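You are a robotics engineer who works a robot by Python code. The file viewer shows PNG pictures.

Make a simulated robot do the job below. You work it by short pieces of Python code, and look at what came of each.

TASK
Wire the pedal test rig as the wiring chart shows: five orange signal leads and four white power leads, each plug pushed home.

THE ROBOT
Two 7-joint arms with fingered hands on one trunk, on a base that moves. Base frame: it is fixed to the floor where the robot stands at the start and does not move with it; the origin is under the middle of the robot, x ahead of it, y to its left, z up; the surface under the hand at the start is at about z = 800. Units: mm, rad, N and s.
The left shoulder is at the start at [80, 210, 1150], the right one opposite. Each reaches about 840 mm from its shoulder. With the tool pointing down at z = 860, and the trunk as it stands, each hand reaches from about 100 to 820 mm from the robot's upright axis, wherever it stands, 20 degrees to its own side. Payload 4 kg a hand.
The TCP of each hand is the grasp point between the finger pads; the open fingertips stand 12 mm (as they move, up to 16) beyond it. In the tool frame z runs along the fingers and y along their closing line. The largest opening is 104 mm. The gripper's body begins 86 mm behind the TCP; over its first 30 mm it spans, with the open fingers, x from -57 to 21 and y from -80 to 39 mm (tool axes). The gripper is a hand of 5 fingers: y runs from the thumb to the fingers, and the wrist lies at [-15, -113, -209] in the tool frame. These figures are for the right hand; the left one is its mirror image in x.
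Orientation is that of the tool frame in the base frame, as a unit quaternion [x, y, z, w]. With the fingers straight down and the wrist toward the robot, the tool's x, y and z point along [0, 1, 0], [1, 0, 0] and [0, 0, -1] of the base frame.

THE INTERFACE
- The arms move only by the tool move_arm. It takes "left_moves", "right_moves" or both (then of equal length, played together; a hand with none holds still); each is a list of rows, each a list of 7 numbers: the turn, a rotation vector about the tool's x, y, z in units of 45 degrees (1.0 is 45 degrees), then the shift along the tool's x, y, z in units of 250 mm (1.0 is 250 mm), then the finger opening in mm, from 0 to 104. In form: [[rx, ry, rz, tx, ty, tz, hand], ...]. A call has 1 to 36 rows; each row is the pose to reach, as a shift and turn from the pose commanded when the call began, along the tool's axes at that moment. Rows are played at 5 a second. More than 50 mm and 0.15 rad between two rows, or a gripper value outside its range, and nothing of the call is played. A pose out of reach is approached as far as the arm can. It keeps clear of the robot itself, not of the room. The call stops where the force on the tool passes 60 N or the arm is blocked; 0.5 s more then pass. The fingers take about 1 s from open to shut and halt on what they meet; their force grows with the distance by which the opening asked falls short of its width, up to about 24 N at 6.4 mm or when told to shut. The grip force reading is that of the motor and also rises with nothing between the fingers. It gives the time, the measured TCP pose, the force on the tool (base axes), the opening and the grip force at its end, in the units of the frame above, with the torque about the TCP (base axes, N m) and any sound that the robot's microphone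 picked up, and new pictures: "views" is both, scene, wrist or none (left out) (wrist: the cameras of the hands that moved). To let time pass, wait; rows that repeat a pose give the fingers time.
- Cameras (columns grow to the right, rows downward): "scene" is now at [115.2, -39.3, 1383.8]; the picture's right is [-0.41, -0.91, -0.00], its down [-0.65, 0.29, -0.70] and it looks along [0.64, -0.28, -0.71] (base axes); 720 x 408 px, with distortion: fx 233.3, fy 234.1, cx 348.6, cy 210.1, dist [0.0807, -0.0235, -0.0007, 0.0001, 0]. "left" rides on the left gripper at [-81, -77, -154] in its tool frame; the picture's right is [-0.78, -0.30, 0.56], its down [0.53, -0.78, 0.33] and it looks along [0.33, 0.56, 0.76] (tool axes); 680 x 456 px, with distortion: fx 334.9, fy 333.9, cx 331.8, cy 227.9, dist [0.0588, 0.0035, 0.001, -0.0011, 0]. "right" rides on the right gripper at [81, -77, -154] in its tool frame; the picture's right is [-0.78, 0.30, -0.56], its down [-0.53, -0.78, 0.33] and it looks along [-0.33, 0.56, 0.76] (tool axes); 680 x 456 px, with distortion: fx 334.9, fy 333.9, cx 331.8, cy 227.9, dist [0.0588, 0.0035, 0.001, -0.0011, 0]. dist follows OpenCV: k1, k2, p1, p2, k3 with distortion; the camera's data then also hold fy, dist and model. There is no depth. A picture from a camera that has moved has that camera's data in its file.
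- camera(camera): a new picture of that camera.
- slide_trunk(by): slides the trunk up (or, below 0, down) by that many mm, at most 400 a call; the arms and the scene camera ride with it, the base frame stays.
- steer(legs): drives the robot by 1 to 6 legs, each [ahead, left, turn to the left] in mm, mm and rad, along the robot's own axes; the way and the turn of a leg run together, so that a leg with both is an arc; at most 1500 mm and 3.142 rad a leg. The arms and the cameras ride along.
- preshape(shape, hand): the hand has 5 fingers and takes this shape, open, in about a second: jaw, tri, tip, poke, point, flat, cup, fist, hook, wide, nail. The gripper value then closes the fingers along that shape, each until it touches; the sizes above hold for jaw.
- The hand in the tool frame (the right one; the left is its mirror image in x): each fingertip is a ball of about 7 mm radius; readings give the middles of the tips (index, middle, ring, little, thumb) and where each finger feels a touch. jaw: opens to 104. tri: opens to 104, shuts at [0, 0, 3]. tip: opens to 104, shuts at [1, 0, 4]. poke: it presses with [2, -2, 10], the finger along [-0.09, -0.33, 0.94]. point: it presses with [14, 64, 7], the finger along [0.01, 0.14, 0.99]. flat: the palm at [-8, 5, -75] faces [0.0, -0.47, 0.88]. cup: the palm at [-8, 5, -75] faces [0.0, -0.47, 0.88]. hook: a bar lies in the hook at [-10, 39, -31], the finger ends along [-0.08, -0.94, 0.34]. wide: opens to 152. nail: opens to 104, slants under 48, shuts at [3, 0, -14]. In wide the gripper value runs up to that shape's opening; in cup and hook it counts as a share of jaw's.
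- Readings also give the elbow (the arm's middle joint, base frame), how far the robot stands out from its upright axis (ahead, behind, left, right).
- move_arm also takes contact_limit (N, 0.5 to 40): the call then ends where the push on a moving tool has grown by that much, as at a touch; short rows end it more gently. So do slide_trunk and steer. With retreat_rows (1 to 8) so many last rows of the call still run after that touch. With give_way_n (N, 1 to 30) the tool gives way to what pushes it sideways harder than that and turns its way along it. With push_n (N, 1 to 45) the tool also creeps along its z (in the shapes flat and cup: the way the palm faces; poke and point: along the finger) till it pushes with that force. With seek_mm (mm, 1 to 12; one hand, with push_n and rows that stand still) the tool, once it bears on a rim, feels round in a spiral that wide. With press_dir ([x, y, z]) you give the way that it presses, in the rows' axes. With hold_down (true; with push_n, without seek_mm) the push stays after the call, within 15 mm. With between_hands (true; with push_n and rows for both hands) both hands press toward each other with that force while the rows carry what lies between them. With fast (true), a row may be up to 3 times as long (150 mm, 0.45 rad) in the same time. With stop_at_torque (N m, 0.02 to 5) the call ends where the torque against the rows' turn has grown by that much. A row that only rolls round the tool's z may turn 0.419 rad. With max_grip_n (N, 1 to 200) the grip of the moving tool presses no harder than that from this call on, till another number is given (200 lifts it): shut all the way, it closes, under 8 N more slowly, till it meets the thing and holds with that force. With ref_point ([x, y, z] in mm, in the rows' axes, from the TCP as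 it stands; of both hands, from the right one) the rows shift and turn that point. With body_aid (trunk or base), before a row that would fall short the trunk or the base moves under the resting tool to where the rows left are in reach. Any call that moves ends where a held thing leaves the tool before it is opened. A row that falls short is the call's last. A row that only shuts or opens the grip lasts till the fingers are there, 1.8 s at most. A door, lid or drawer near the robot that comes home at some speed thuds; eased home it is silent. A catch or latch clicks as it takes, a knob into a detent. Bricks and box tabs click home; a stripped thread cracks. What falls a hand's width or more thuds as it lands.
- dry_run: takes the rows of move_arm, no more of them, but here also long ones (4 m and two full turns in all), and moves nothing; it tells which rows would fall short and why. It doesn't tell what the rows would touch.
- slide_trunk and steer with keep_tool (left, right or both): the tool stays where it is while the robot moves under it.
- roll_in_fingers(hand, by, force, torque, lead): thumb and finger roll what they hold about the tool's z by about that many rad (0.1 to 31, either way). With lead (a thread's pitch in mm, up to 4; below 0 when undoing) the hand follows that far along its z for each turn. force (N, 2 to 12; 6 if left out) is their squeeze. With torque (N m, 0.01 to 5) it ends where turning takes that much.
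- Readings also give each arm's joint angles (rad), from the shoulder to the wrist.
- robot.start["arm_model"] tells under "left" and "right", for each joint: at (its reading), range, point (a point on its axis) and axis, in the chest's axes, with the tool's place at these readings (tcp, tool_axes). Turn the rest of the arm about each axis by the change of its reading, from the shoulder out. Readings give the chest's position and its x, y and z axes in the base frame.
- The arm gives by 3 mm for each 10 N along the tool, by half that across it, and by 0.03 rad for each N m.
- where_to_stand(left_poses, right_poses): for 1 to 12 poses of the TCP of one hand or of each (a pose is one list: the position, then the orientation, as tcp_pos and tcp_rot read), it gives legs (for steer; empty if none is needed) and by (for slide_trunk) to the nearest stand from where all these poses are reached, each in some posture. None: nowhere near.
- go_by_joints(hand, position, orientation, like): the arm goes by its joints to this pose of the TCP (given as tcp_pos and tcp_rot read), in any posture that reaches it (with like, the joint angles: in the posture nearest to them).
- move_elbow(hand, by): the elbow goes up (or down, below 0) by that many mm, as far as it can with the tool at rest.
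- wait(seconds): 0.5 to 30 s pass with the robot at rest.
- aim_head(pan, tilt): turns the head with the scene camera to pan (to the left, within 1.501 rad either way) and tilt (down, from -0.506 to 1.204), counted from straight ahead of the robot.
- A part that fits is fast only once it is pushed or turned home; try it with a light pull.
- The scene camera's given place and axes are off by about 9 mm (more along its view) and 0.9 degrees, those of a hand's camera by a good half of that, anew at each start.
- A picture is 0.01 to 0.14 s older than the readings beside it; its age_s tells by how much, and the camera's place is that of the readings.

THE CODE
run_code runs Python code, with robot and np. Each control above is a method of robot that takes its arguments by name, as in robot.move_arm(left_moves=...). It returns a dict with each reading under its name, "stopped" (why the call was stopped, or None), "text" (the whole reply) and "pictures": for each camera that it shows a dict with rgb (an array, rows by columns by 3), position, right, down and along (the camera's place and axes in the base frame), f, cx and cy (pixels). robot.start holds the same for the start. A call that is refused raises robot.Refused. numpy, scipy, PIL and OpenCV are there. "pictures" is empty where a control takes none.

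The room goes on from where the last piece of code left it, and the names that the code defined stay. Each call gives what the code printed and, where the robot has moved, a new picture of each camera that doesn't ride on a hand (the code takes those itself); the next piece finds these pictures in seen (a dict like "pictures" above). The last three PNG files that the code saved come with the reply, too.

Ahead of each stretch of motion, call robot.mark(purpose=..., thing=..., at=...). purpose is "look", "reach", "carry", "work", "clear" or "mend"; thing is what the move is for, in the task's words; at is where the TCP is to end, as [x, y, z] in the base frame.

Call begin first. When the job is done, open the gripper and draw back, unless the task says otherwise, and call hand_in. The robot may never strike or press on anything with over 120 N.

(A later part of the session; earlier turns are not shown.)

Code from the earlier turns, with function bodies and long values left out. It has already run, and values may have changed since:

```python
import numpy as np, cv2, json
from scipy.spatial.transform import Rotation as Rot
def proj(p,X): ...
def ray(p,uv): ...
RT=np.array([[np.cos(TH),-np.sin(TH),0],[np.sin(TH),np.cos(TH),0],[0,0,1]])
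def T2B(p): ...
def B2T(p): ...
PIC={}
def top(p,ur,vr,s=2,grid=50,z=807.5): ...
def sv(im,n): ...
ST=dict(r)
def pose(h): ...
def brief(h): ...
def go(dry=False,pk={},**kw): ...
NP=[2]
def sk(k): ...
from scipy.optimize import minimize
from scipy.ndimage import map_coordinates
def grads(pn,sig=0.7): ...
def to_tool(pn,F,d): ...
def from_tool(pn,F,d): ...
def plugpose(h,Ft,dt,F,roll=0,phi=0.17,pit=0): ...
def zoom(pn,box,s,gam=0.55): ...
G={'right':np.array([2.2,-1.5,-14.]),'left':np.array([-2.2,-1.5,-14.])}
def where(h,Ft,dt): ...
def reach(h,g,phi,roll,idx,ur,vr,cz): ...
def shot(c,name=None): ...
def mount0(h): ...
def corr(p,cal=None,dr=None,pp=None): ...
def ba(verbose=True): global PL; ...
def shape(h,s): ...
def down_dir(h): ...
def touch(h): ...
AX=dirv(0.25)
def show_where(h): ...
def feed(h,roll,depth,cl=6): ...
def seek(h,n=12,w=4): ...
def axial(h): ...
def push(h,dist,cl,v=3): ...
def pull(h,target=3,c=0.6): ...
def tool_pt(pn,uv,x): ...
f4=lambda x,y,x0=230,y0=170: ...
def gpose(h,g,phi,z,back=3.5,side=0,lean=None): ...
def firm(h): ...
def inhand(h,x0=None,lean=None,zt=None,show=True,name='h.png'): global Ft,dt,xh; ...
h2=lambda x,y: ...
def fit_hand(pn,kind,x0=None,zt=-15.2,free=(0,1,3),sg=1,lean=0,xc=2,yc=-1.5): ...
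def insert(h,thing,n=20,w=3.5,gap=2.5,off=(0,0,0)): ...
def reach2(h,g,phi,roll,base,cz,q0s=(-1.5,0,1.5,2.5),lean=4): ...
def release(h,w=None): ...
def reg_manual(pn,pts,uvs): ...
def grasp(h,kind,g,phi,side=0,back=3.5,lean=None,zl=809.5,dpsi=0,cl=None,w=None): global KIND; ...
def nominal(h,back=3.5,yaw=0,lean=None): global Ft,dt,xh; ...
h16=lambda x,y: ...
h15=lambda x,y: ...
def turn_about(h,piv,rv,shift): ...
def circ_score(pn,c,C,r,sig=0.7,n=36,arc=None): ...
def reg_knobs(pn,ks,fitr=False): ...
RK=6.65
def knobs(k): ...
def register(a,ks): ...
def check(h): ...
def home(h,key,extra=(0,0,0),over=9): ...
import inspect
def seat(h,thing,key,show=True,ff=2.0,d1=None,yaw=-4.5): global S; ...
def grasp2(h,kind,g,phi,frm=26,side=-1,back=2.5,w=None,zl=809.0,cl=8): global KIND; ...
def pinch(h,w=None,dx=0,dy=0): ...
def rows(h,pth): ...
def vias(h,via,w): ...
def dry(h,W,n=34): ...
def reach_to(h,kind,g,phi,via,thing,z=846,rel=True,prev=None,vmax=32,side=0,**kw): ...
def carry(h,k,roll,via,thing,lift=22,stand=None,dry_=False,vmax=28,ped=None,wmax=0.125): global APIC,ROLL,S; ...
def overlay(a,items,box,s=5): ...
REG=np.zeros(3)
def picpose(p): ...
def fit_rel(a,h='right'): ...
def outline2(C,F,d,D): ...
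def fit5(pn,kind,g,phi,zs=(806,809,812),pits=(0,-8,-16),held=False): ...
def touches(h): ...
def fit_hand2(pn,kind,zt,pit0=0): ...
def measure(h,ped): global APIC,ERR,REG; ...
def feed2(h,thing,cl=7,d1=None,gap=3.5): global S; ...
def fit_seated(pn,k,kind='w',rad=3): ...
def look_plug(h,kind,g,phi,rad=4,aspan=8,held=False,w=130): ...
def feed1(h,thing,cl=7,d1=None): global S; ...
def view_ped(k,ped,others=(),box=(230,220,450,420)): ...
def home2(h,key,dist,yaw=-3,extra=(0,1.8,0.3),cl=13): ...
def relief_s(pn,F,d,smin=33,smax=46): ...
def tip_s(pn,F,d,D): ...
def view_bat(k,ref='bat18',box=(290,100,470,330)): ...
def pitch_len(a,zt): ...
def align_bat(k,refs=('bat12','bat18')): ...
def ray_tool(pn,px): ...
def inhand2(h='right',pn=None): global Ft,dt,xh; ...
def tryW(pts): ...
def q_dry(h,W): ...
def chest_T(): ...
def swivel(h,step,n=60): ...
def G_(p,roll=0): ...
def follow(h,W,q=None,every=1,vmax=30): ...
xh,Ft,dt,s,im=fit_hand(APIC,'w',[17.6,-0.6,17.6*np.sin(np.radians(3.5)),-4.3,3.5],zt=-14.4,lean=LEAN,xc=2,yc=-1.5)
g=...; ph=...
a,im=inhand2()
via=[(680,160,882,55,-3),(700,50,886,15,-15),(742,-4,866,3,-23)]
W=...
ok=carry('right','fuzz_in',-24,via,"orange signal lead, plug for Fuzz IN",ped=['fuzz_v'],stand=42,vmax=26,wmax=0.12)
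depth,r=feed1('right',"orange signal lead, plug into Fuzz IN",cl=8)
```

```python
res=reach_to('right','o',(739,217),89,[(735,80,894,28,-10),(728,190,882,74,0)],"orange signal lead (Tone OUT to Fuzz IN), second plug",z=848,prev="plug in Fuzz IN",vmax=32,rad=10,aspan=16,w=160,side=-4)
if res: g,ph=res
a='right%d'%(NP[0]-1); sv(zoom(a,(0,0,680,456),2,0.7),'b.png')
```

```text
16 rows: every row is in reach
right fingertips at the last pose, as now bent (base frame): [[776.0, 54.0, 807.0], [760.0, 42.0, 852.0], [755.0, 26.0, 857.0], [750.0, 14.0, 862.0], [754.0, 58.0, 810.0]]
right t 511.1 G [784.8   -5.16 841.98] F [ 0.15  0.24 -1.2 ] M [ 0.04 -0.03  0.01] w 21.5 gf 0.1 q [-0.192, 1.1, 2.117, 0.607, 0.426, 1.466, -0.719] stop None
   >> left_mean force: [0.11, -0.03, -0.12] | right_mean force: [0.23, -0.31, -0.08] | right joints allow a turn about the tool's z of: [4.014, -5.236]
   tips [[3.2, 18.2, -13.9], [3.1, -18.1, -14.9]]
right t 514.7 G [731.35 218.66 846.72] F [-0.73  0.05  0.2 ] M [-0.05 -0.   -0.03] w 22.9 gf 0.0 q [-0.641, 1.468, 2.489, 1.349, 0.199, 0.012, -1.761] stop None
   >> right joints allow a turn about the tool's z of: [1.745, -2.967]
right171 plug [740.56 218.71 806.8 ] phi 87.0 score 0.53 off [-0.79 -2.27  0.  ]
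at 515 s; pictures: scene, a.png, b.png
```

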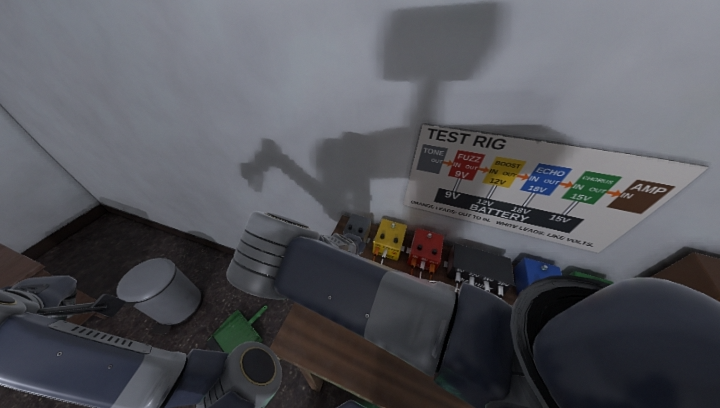

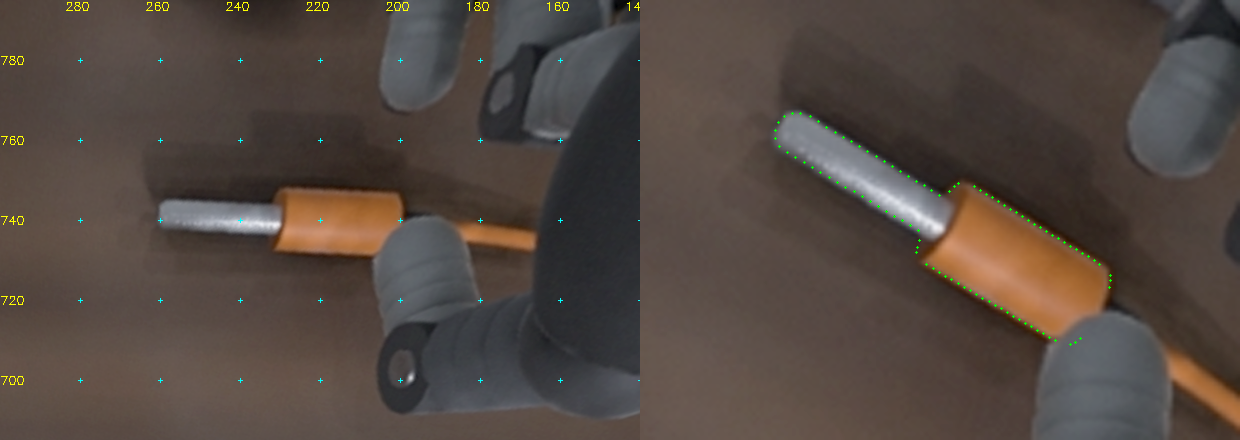

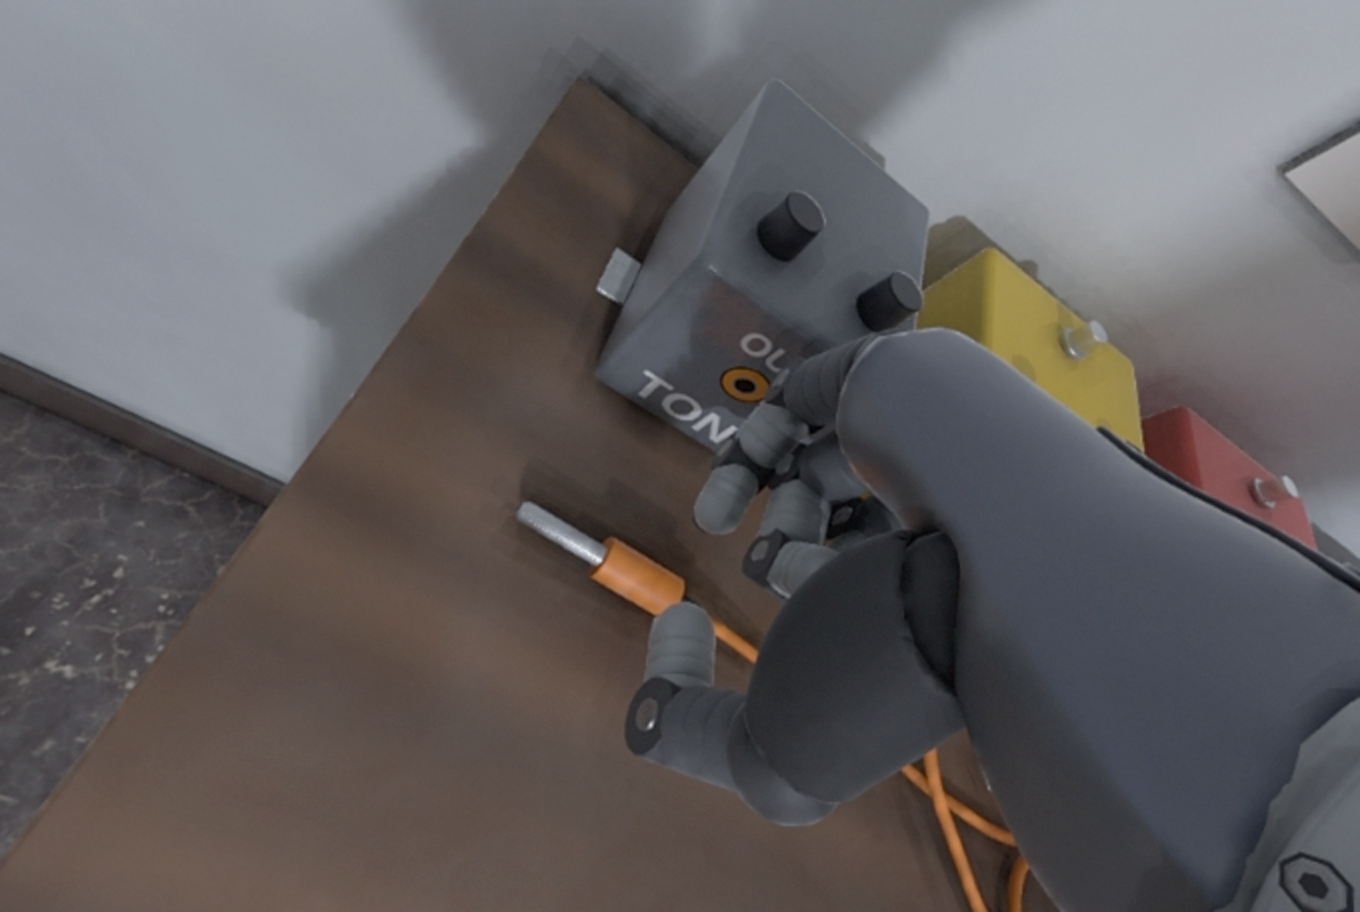

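```python
print(q_dry('right',[gpose('right',g,ph,824,2.3,-2.5)+(21,),gpose('right',g,ph,805,2.3,-2.5)+(21,)]))
ok=grasp('right','o',g,ph,side=-2.0,back=2.3,cl=6,w=21)
print(ok)
if ok: firm('right')
a,im=inhand2(); sv(im,'h.png')
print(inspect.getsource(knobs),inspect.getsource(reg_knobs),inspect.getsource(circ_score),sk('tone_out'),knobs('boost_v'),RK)
```

```text
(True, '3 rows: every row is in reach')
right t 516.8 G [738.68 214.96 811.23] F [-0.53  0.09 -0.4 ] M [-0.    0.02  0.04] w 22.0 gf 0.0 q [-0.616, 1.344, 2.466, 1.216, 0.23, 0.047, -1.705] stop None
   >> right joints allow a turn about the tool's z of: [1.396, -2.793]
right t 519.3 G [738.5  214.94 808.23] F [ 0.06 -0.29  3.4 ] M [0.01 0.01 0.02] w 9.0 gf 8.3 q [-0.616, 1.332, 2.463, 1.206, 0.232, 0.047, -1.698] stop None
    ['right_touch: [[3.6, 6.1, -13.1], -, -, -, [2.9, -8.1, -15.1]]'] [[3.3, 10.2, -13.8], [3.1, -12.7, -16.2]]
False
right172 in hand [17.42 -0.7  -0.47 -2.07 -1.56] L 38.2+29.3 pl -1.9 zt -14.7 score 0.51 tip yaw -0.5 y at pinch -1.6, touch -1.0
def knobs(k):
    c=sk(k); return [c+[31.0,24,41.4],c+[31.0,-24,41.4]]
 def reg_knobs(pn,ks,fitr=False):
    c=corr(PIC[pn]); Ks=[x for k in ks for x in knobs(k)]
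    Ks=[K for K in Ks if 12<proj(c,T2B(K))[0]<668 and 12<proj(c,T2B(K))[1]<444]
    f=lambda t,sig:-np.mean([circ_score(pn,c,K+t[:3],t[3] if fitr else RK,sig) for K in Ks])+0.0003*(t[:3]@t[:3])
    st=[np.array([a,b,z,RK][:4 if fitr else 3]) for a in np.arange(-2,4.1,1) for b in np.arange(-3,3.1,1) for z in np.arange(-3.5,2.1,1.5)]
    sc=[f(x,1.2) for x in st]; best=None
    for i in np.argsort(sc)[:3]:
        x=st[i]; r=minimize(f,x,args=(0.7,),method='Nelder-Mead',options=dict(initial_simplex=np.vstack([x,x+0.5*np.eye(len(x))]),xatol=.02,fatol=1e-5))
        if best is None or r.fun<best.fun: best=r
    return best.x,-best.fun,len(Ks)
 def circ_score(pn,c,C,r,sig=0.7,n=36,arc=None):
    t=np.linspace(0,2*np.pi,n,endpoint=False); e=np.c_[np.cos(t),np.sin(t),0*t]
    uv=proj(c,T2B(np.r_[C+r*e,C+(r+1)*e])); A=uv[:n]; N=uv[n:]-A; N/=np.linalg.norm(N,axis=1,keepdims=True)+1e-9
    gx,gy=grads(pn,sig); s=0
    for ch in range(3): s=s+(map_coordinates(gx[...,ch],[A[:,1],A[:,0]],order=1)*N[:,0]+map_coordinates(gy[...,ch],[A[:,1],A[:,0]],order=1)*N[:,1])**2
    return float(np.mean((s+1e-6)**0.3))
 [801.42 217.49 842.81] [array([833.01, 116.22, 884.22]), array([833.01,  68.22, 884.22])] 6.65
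at 519 s; pictures: scene, h.png
```

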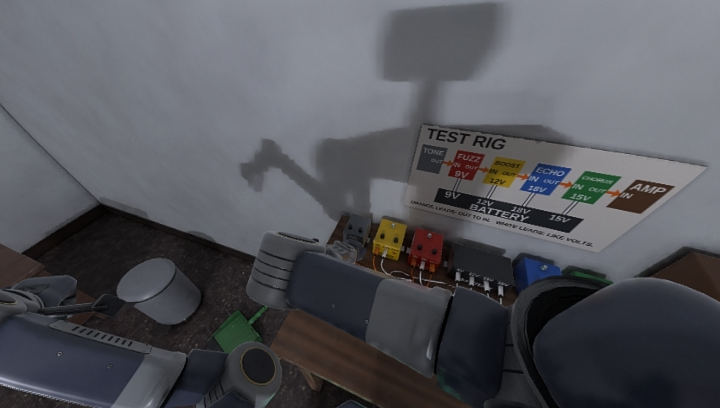

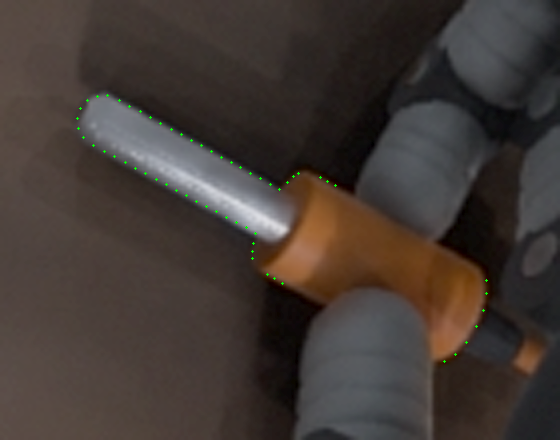

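```python
firm('right')
def ring_score(pn,c,C,r,sig=0.7,n=36):
    t=np.linspace(0,2*np.pi,n,endpoint=False); e=np.c_[0*t,np.cos(t),np.sin(t)]
    uv=proj(c,T2B(np.r_[C+r*e,C+(r+1)*e])); A=uv[:n]; N=uv[n:]-A; N/=np.linalg.norm(N,axis=1,keepdims=True)+1e-9
    gx,gy=grads(pn,sig); s=0
    for ch in range(3): s=s+(map_coordinates(gx[...,ch],[A[:,1],A[:,0]],order=1)*N[:,0]+map_coordinates(gy[...,ch],[A[:,1],A[:,0]],order=1)*N[:,1])**2
    return float(np.mean((s+1e-6)**0.3))
def nm(f,x,st): return minimize(f,x,method='Nelder-Mead',options=dict(initial_simplex=np.vstack([x,x+np.diag(st)]),xatol=.02,fatol=1e-5))
S0=sk('tone_out'); res={}
for pn,rp,kp in (('right167',(793,301),[(851,133),(938,209)]),('right171',(745,385),[(806,212),(905,293)])):
    c=corr(PIC[pn]); C=B2T(c['position'])
    d=B2T(ray(c,(np.array(rp)+.5)/2-.5)); X=C+d*(S0[0]-C[0])/d[0]
    r=nm(lambda x:-ring_score(pn,c,np.array([S0[0],x[0],x[1]]),x[2])-ring_score(pn,c,np.array([S0[0],x[0],x[1]]),x[3]),np.array([X[1],X[2],8.,4.]),[.5,.5,.5,.5])
    ring=np.array([S0[0],r.x[0],r.x[1]]); t=ring-S0; t=t-d*(t@d); print(pn,'ring',r.x,'shift',t,'off',(lambda st:from_tool(pn,G['right'],AX)[0]-(B2T(st['right_tcp_pos'])+RT.T@Rot.from_quat(st['right_tcp_rot']).as_matrix()@G['right']))(PIC[pn]['st']))
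    res[pn]=[]
    for q in kp:
        d2=B2T(ray(c,(np.array(q)+.5)/2-.5)); z=884.2+t[2]; X=C+d2*(z-C[2])/d2[2]
        r=nm(lambda x:-circ_score(pn,c,np.array([x[0],x[1],z]),x[2]),np.array([X[0],X[1],6.65]),[.5,.5,.3]); K=np.array([r.x[0],r.x[1],z])
        print('   knob',K-t-S0,'r %.2f'%r.x[2],'score %.2f'%-r.fun); res[pn].append((C-t,(K-C)/np.linalg.norm(K-C)))
for i in (0,1):
    A=sum(np.eye(3)-np.outer(res[p][i][1],res[p][i][1]) for p in res); bb=sum((np.eye(3)-np.outer(res[p][i][1],res[p][i][1]))@res[p][i][0] for p in res); print('tri',np.linalg.solve(A,bb)-S0)
```

```text
right t 520.2 G [738.25 214.68 807.73] F [0.23 0.36 1.7 ] M [ 0.03 -0.01  0.04] w 8.1 gf 23.5 q [-0.616, 1.332, 2.463, 1.206, 0.232, 0.047, -1.696] stop None
    ['right_touch: [[3.2, 6.2, -13.2], -, -, -, [2.9, -6.8, -14.7]]'] [[4.3, 9.1, -13.8], [2.6, -12.1, -16.1]]
right167 ring [215.13 843.47   7.43   3.41] shift [-0.3  -2.22  0.89] off [-1.59 -1.89 -0.59]
   knob [34.51 17.65 41.39] r 6.49 score 0.27
   knob [ 35.32 -25.22  41.39] r 7.10 score 0.27
right171 ring [217.48 843.52   7.37   3.37] shift [ 0.31 -0.16  0.38] off [-0.79 -2.27  0.95]
   knob [32.37 17.78 41.39] r 6.56 score 0.29
   knob [ 32.43 -24.48  41.39] r 6.63 score 0.29
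tri [24.81 20.4  46.06]
tri [ 22.4  -18.86  47.58]
at 520 s; pictures: scene
```

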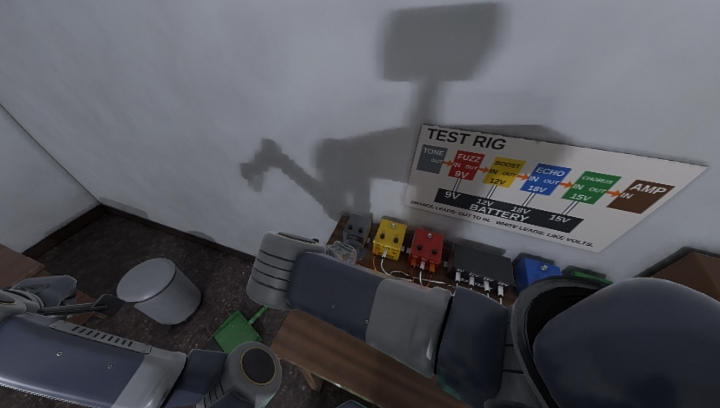

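```python
cs={p:corr(PIC[p]) for p in res}
def ftone(x,sig):
    s=0
    for j,p in enumerate(res):
        t=x[4+3*j:7+3*j]
        s+=ring_score(p,cs[p],S0+t,7.4,sig)+ring_score(p,cs[p],S0+t,3.4,sig)
        for sg in (1,-1): s+=circ_score(p,cs[p],S0+t+[x[0],sg*x[1],x[2]],x[3],sig)
        s-=0.0015*np.sum((t-[0,-1,0.5])**2)
    return -s
x=np.array([23.6,19.7,46.8,6.4,-0.3,-2.2,0.9,0.3,-0.2,0.4])
for sig in (1.2,0.7,0.7):
    r=minimize(ftone,x,args=(sig,),method='Powell',options=dict(xtol=.02,ftol=1e-6)); x=r.x; print(np.round(x,2),r.fun)
KT=x[:4].copy()
_knobs=knobs
def knobs(k):
    if k=='tone_out': return [sk(k)+[KT[0],KT[1],KT[2]],sk(k)+[KT[0],-KT[1],KT[2]]]
    c=sk(k); return [c+[31.0,24,41.4],c+[31.0,-24,41.4]]
a,im=inhand2(); sv(im,'h.png')
for roll,via in ((20,[(728,235,848,60,5),(735,224,850,20,15)]),(10,[(728,235,848,60,3),(735,224,850,20,8)])):
    W=[(pose('right')[0]+[-6,0,20],pose('right')[1],0)]+[plugpose('right',Ft,dt,v[:3],v[4],v[3])+(0,) for v in via]+[plugpose('right',Ft,dt,S0-AX*44,roll)+(0,)]
    go(right=W,pk=dict(vmax=20,wmax=0.12),dry=True); print(q_dry('right',W+[plugpose('right',Ft,dt,S0+AX*10,roll)+(0,)]))
    q=follow('right',W+[plugpose('right',Ft,dt,S0+AX*10,roll)+(0,)],every=5)
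```

```text
[23.94 20.11 46.34  6.27 -0.57 -2.26  0.98  0.08 -0.02  0.62] -2.2724970288045614
[24.95 20.15 45.91  6.29 -0.57 -2.08  1.11  0.07 -0.07  0.61] -2.8330492124675475
[24.95 20.15 45.91  6.29 -0.57 -2.08  1.11  0.07 -0.07  0.61] -2.8330508734652486
right173 in hand [17.19  0.3   0.   -0.03  0.  ] L 38.3+29.6 pl -1.2 zt -14.6 score 0.52 tip yaw -4.6 y at pinch -1.2, touch -0.3
16 rows; every row is in reach
right fingertips at the last pose, as now bent (base frame): [[769.0, 46.0, 838.0], [754.0, 45.0, 883.0], [737.0, 49.0, 888.0], [725.0, 52.0, 893.0], [772.0, 65.0, 847.0]]
(True, '15 rows: every row is in reach')
[736. 215. 817.] [-0.62  1.36  2.48  1.23  0.18  0.04 -1.66] err 0.0 margin 0.09 elbow [ 441.  190. 1250.]
[719. 220. 848.] [-0.74  1.34  2.22  1.14  0.83  0.63 -1.64] err 0.1 margin 0.35 elbow [ 400.  191. 1241.]
[720. 218. 849.] [-0.69  1.15  1.8   0.97  1.4   1.17 -1.27] err 0.0 margin 0.77 elbow [ 411.  172. 1181.]
[794. 218. 842.] [-0.33  1.12  1.61  0.59  1.5   1.29 -0.97] err 0.0 margin 0.56 elbow [ 505.  148. 1170.]
[794. 218. 842.] [-0.33  1.12  1.61  0.59  1.5   1.29 -0.97] err 0.0 margin 0.56 elbow [ 505.  148. 1170.]
16 rows; every row is in reach
right fingertips at the last pose, as now bent (base frame): [[769.0, 45.0, 839.0], [755.0, 52.0, 885.0], [738.0, 57.0, 890.0], [727.0, 61.0, 894.0], [773.0, 66.0, 845.0]]
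(True, '15 rows: every row is in reach')
[736. 215. 817.] [-0.62  1.36  2.48  1.23  0.18  0.04 -1.66] err 0.0 margin 0.09 elbow [ 441.  190. 1250.]
[719. 220. 848.] [-0.78  1.3   2.17  1.12  0.82  0.67 -1.58] err 0.1 margin 0.39 elbow [ 389.  188. 1230.]
[720. 218. 849.] [-0.67  1.12  1.74  0.84  1.29  1.27 -1.13] err 0.0 margin 0.74 elbow [ 416.  168. 1171.]
[794. 218. 842.] [-0.18  1.13  1.5   0.24  1.36  1.45 -0.73] err 0.2 margin 0.21 elbow [ 540.  130. 1168.]
[794. 218. 842.] [-0.18  1.13  1.5   0.24  1.36  1.45 -0.73] err 0.2 margin 0.21 elbow [ 540.  130. 1168.]
at 520 s; pictures: scene, h.png
```

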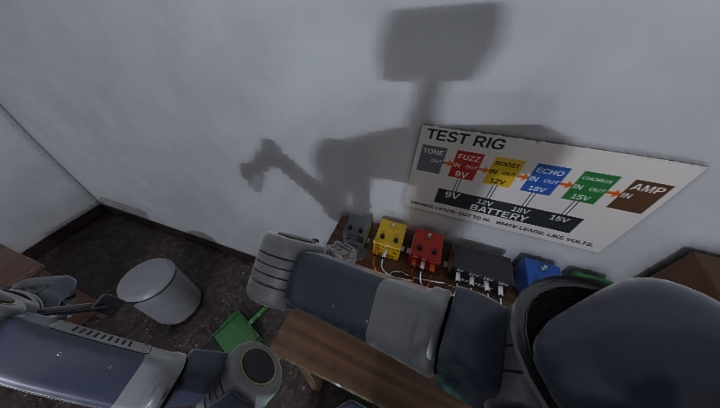

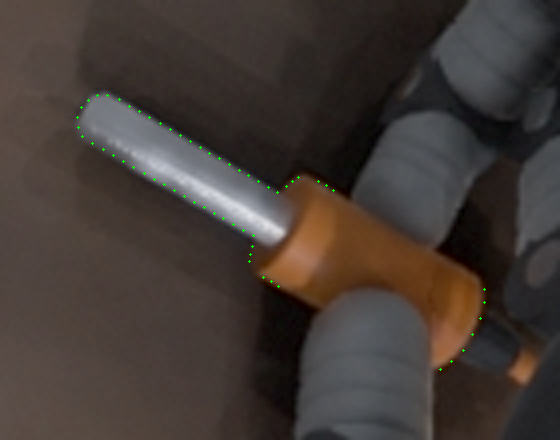

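```python
RK0=RK; RK=6.29
ok=carry('right','tone_out',22,[(728,235,848,60,5),(735,224,850,20,16)],"orange signal lead, plug for Tone OUT",ped=['tone_out'],stand=43,vmax=20,wmax=0.12,lift=18)
RK=RK0
if ok:
    a=APIC; print(reg_knobs(a,['boost_v']))
    for k,kk in (('boost_in','o'),('boost_v','w')):
        x,s,e2,los=fit_seated(a,k,kk); print(k,x,s,e2,'REG on e2 %.2f'%(REG@e2))
```

```text
16 rows to play
15 rows: every row is in reach
right fingertips at the last pose, as now bent (base frame): [[820.0, 35.0, 837.0], [804.0, 33.0, 883.0], [787.0, 37.0, 888.0], [775.0, 39.0, 892.0], [823.0, 54.0, 847.0]]
right t 523.7 G [741.65 217.58 841.65] F [ 0.67 -0.26  1.  ] M [-0.01  0.01  0.03] w 7.6 gf 23.9 q [-0.469, 1.361, 2.227, 0.899, 0.991, 0.997, -0.986] stop None
   >> right_touch: [[2.0, 5.7, -11.7], -, -, -, [3.2, -6.8, -13.7]] | right joints allow a turn about the tool's z of: [3.665, -4.887]
right174 in hand [17.2   0.11  0.   -1.7   0.  ] L 39.0+30.1 pl 1.2 zt -13.9 score 0.38 tip yaw -1.0 y at pinch -0.9, touch -0.5
   F-S [-42.77   0.14  -1.3 ] yaw 1.9 pitch 0.7
   reg [ 2.65 -1.02  1.29] score 0.22 2 knobs
   camera-reading [ 0.8  -0.02  1.23] ERR [ 1.85 -1.    0.06]
numpy/_core/fromnumeric.py:3860: RuntimeWarning: Mean of empty slice.
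  return _methods._mean(a, axis=axis, dtype=dtype,
numpy/_core/_methods.py:144: RuntimeWarning: invalid value encountered in scalar divide
  ret = ret.dtype.type(ret / rcount)
(array([2., 2., 1.]), np.float64(nan), 0)
boost_in [ 2.23 -1.98] 0.43590569774464544 [-0.    0.83 -0.56] REG on e2 -1.58
boost_v [ 2.05 -1.06] 0.6409867397702055 [-0.    0.76 -0.65] REG on e2 -1.62
at 524 s; pictures: scene, r.png
```

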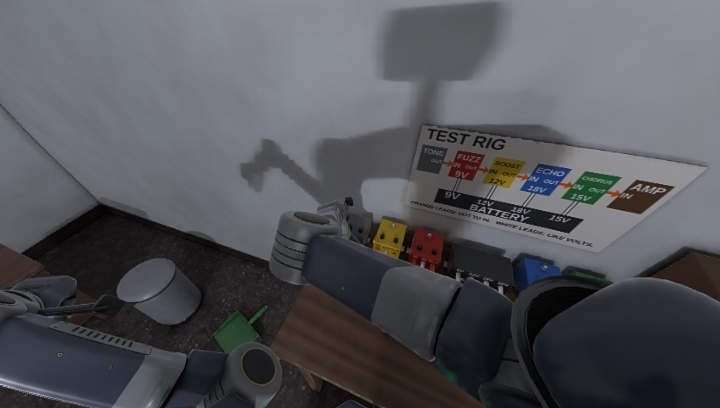

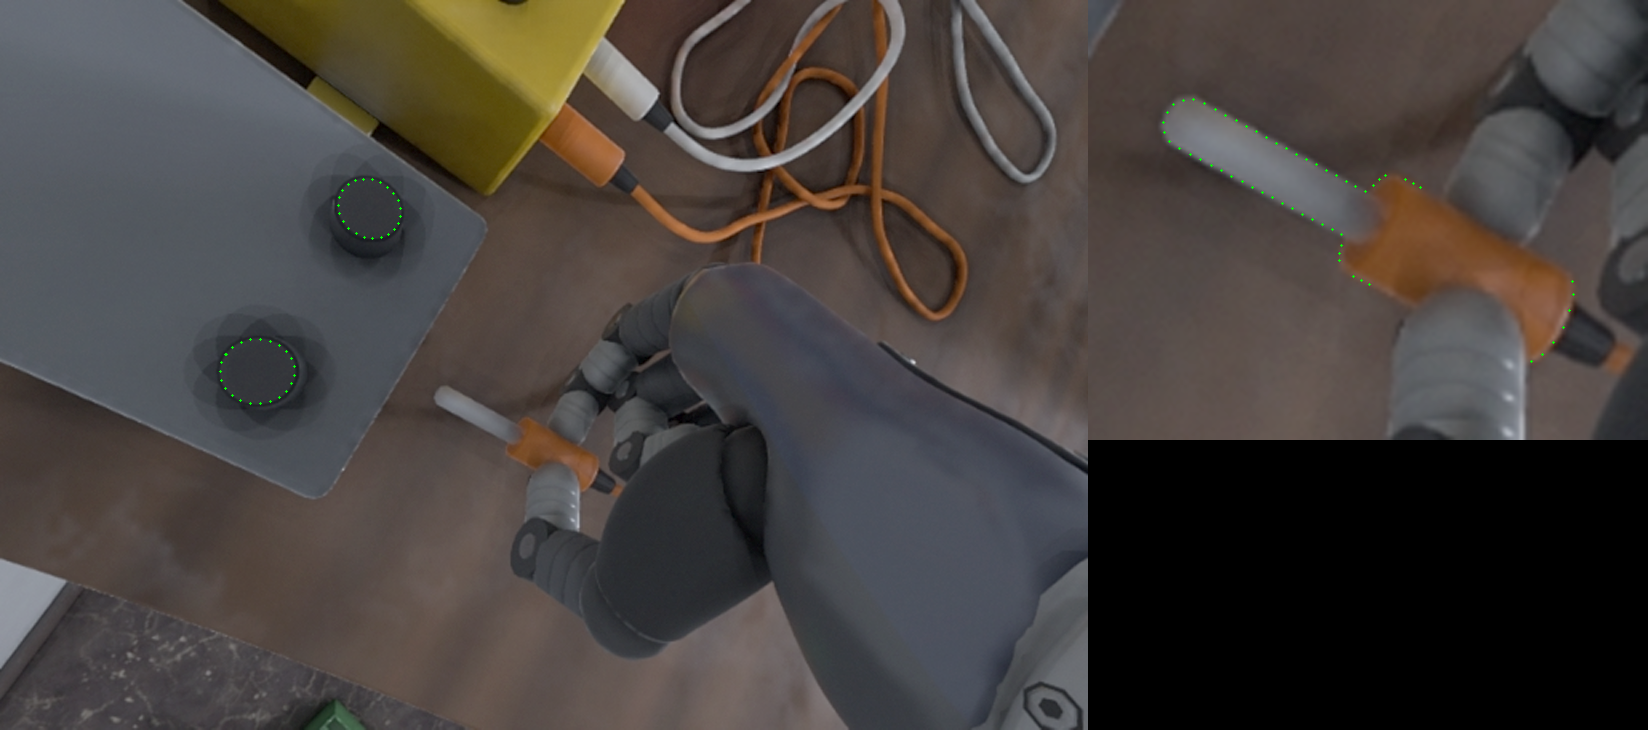

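```python
ERR=np.array([1.3,-0.9,0.8])
depth,r=feed1('right',"orange signal lead, plug into Tone OUT",cl=8)
if depth>8 and not r['stopped']:
    sn=home2('right','tone_out',24,yaw=-3,extra=(0,1.8,0.3),cl=17)
RK=6.29; view_ped('tone_out',['tone_out'],[],box=(220,170,440,390)); RK=RK0
```

```text
right t 526.5 G [772.46 216.83 843.77] F [-3.83 -0.73  0.7 ] M [ 0.   -0.06 -0.04] w 6.8 gf 24.0 q [-0.363, 1.333, 2.189, 0.756, 0.967, 1.068, -0.944] stop None
   >> right_touch: [[2.8, 6.1, -11.2], -, -, -, [2.6, -6.5, -13.2]] | right joints allow a turn about the tool's z of: [3.665, -1.222]
   F-S [-13.28  -0.24  -0.17] yaw 0.1 pitch 0.0
   depth 16.1
right t 528.5 G [788.63 216.91 843.26] F [-16.89  -4.68   0.6 ] M [ 0.02 -0.17 -0.11] w 6.7 gf 23.7 q [-0.278, 1.302, 2.161, 0.616, 0.955, 1.14, -0.862] stop None
   >> right_touch: [[2.3, 6.0, -11.7], -, -, -, [0.9, -6.5, -13.9]] | right joints allow a turn about the tool's z of: [0.698, -4.363] | heard: snap
   F-S [ 2.84 -1.16 -0.76] yaw -3.2 pitch -0.3
SNAP
right t 529.9 G [786.75 217.42 843.96] F [ 4.6  -1.87  0.2 ] M [0.03 0.03 0.06] w 6.7 gf 24.2 q [-0.318, 1.318, 2.169, 0.684, 0.963, 1.103, -0.88] stop None
   >> right_touch: [[1.4, 4.7, -10.6], -, -, -, [2.7, -8.0, -13.7]] | right joints allow a turn about the tool's z of: [3.665, -4.887]
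   F-S [ 0.97 -0.54  0.13] yaw -2.9 pitch 0.4
   pull 4.6 N
   reg [ 1.78 -0.66 -0.08] score 0.19 2 knobs
   F-S by picture [ 0.14 -1.04  0.81]
at 530 s; pictures: scene, a.png
```

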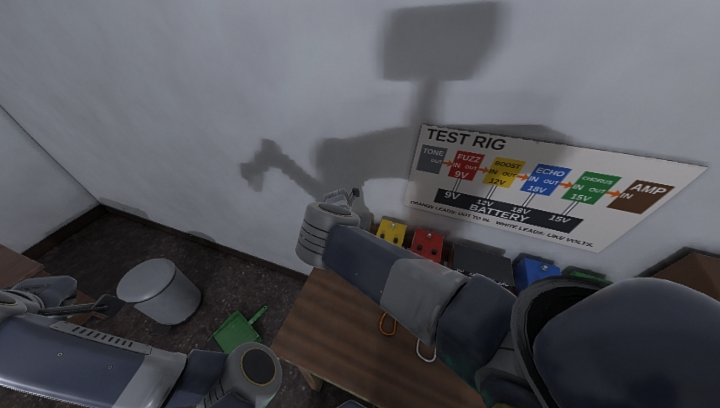

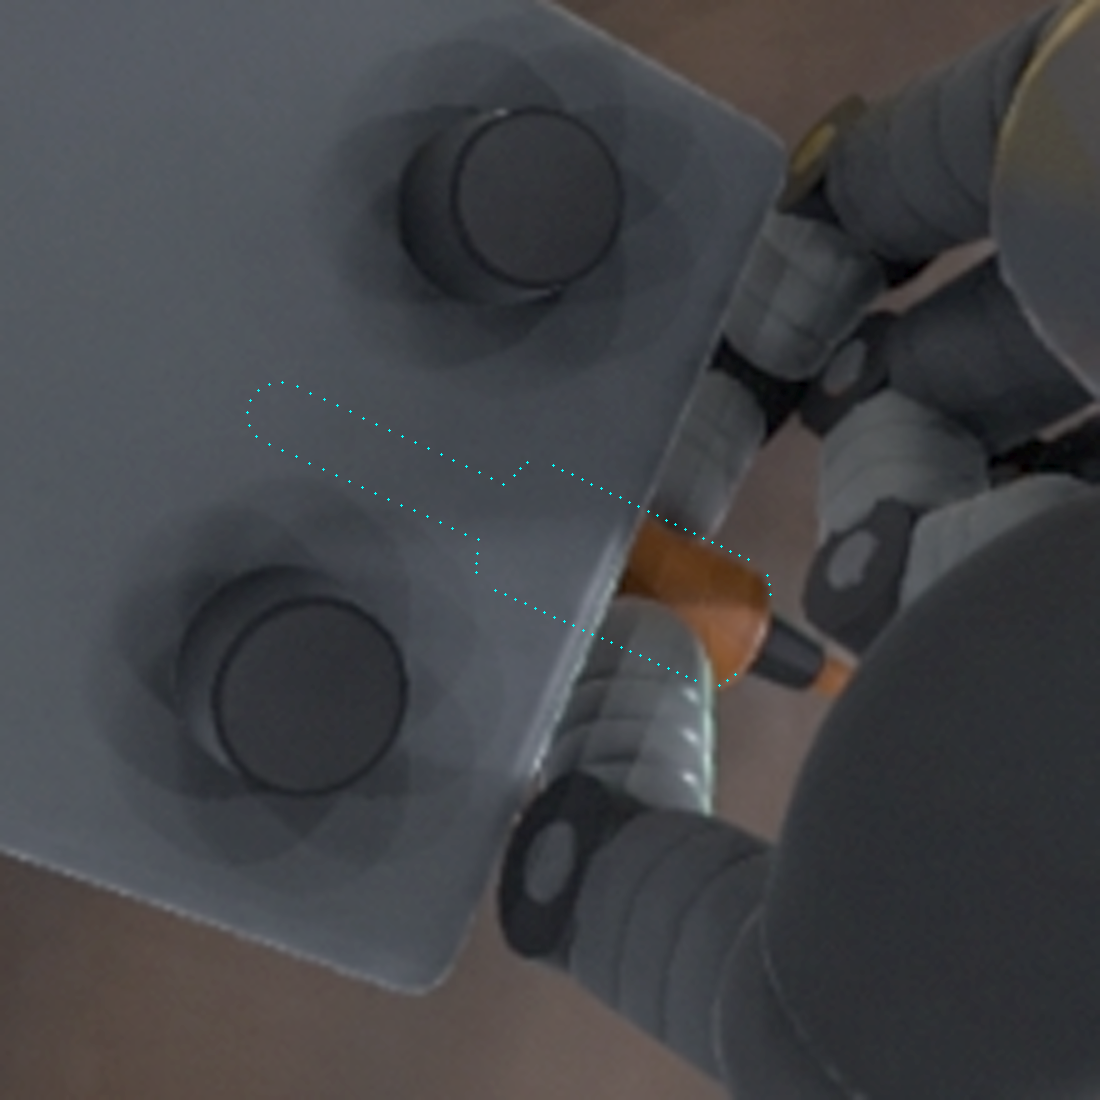

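```python
import inspect
brief('right')
s=shot('scene'); a=shot('right')
sv(zoom(s,(0,0,720,408),2,0.8),'s.png'); sv(zoom(a,(0,0,680,456),2,0.8),'r.png')
print({k:v for k,v in PIC[s].items() if k not in('rgb','st')})
print(ST.keys())
sv(top(PIC[s],(400,950),(-500,330),1.6,50),'t.png')
```

```text
right t 529.9 G [786.75 217.42 843.96] F [ 4.6  -1.87  0.2 ] M [0.03 0.03 0.06] w 6.7 gf 24.2 q [-0.318, 1.318, 2.169, 0.684, 0.963, 1.103, -0.88] stop None
{'position': array([ 310.2,  -26. , 1532. ]), 'right': array([ 0.15, -0.99,  0.  ]), 'down': array([-0.71, -0.11, -0.7 ]), 'along': array([ 0.69,  0.11, -0.72]), 'f': 233.3, 'cx': 348.6, 'cy': 210.1, 'fy': 234.1, 'dist': array([ 0.08, -0.02, -0.  ,  0.  ,  0.  ]), 'model': 'radial', 'age_s': 0.093, 'cam': 'scene', 'stand': 1}
dict_keys(['stopped', 'text', 't', 'left_tcp_pos', 'left_tcp_rot', 'left_ft_force', 'left_moment', 'left_gripper_width', 'left_finger_force', 'left_shape', 'left_fingertips', 'left_joint angles', 'left_elbow', 'right_tcp_pos', 'right_tcp_rot', 'right_ft_force', 'right_moment', 'right_gripper_width', 'right_finger_force', 'right_shape', 'right_fingertips', 'right_joint angles', 'right_elbow', 'trunk travel left (down, up)', 'robot x, y, heading', 'stands out', 'chest position', 'chest axes', 'head pan, tilt', 'pictures', "left joints allow a turn about the tool's z of", "right joints allow a turn about the tool's z of", 'stopped in row 7 (right hand)', 'stopped in row 4 (right hand)', 'left_mean force', 'right_mean force', 'right_touch', 'stopped in row 15 (right hand)', 'stopped in row 9 (right hand)', 'stopped in row 6 (right hand)', 'the right tool went since the first touch', 'stopped in row 3 (right hand)', 'heard', 'stopped in row 10 (right hand)', 'right hand out of reach, approached as far as the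 arm can'])
at 530 s; pictures: s.png, r.png, t.png
```

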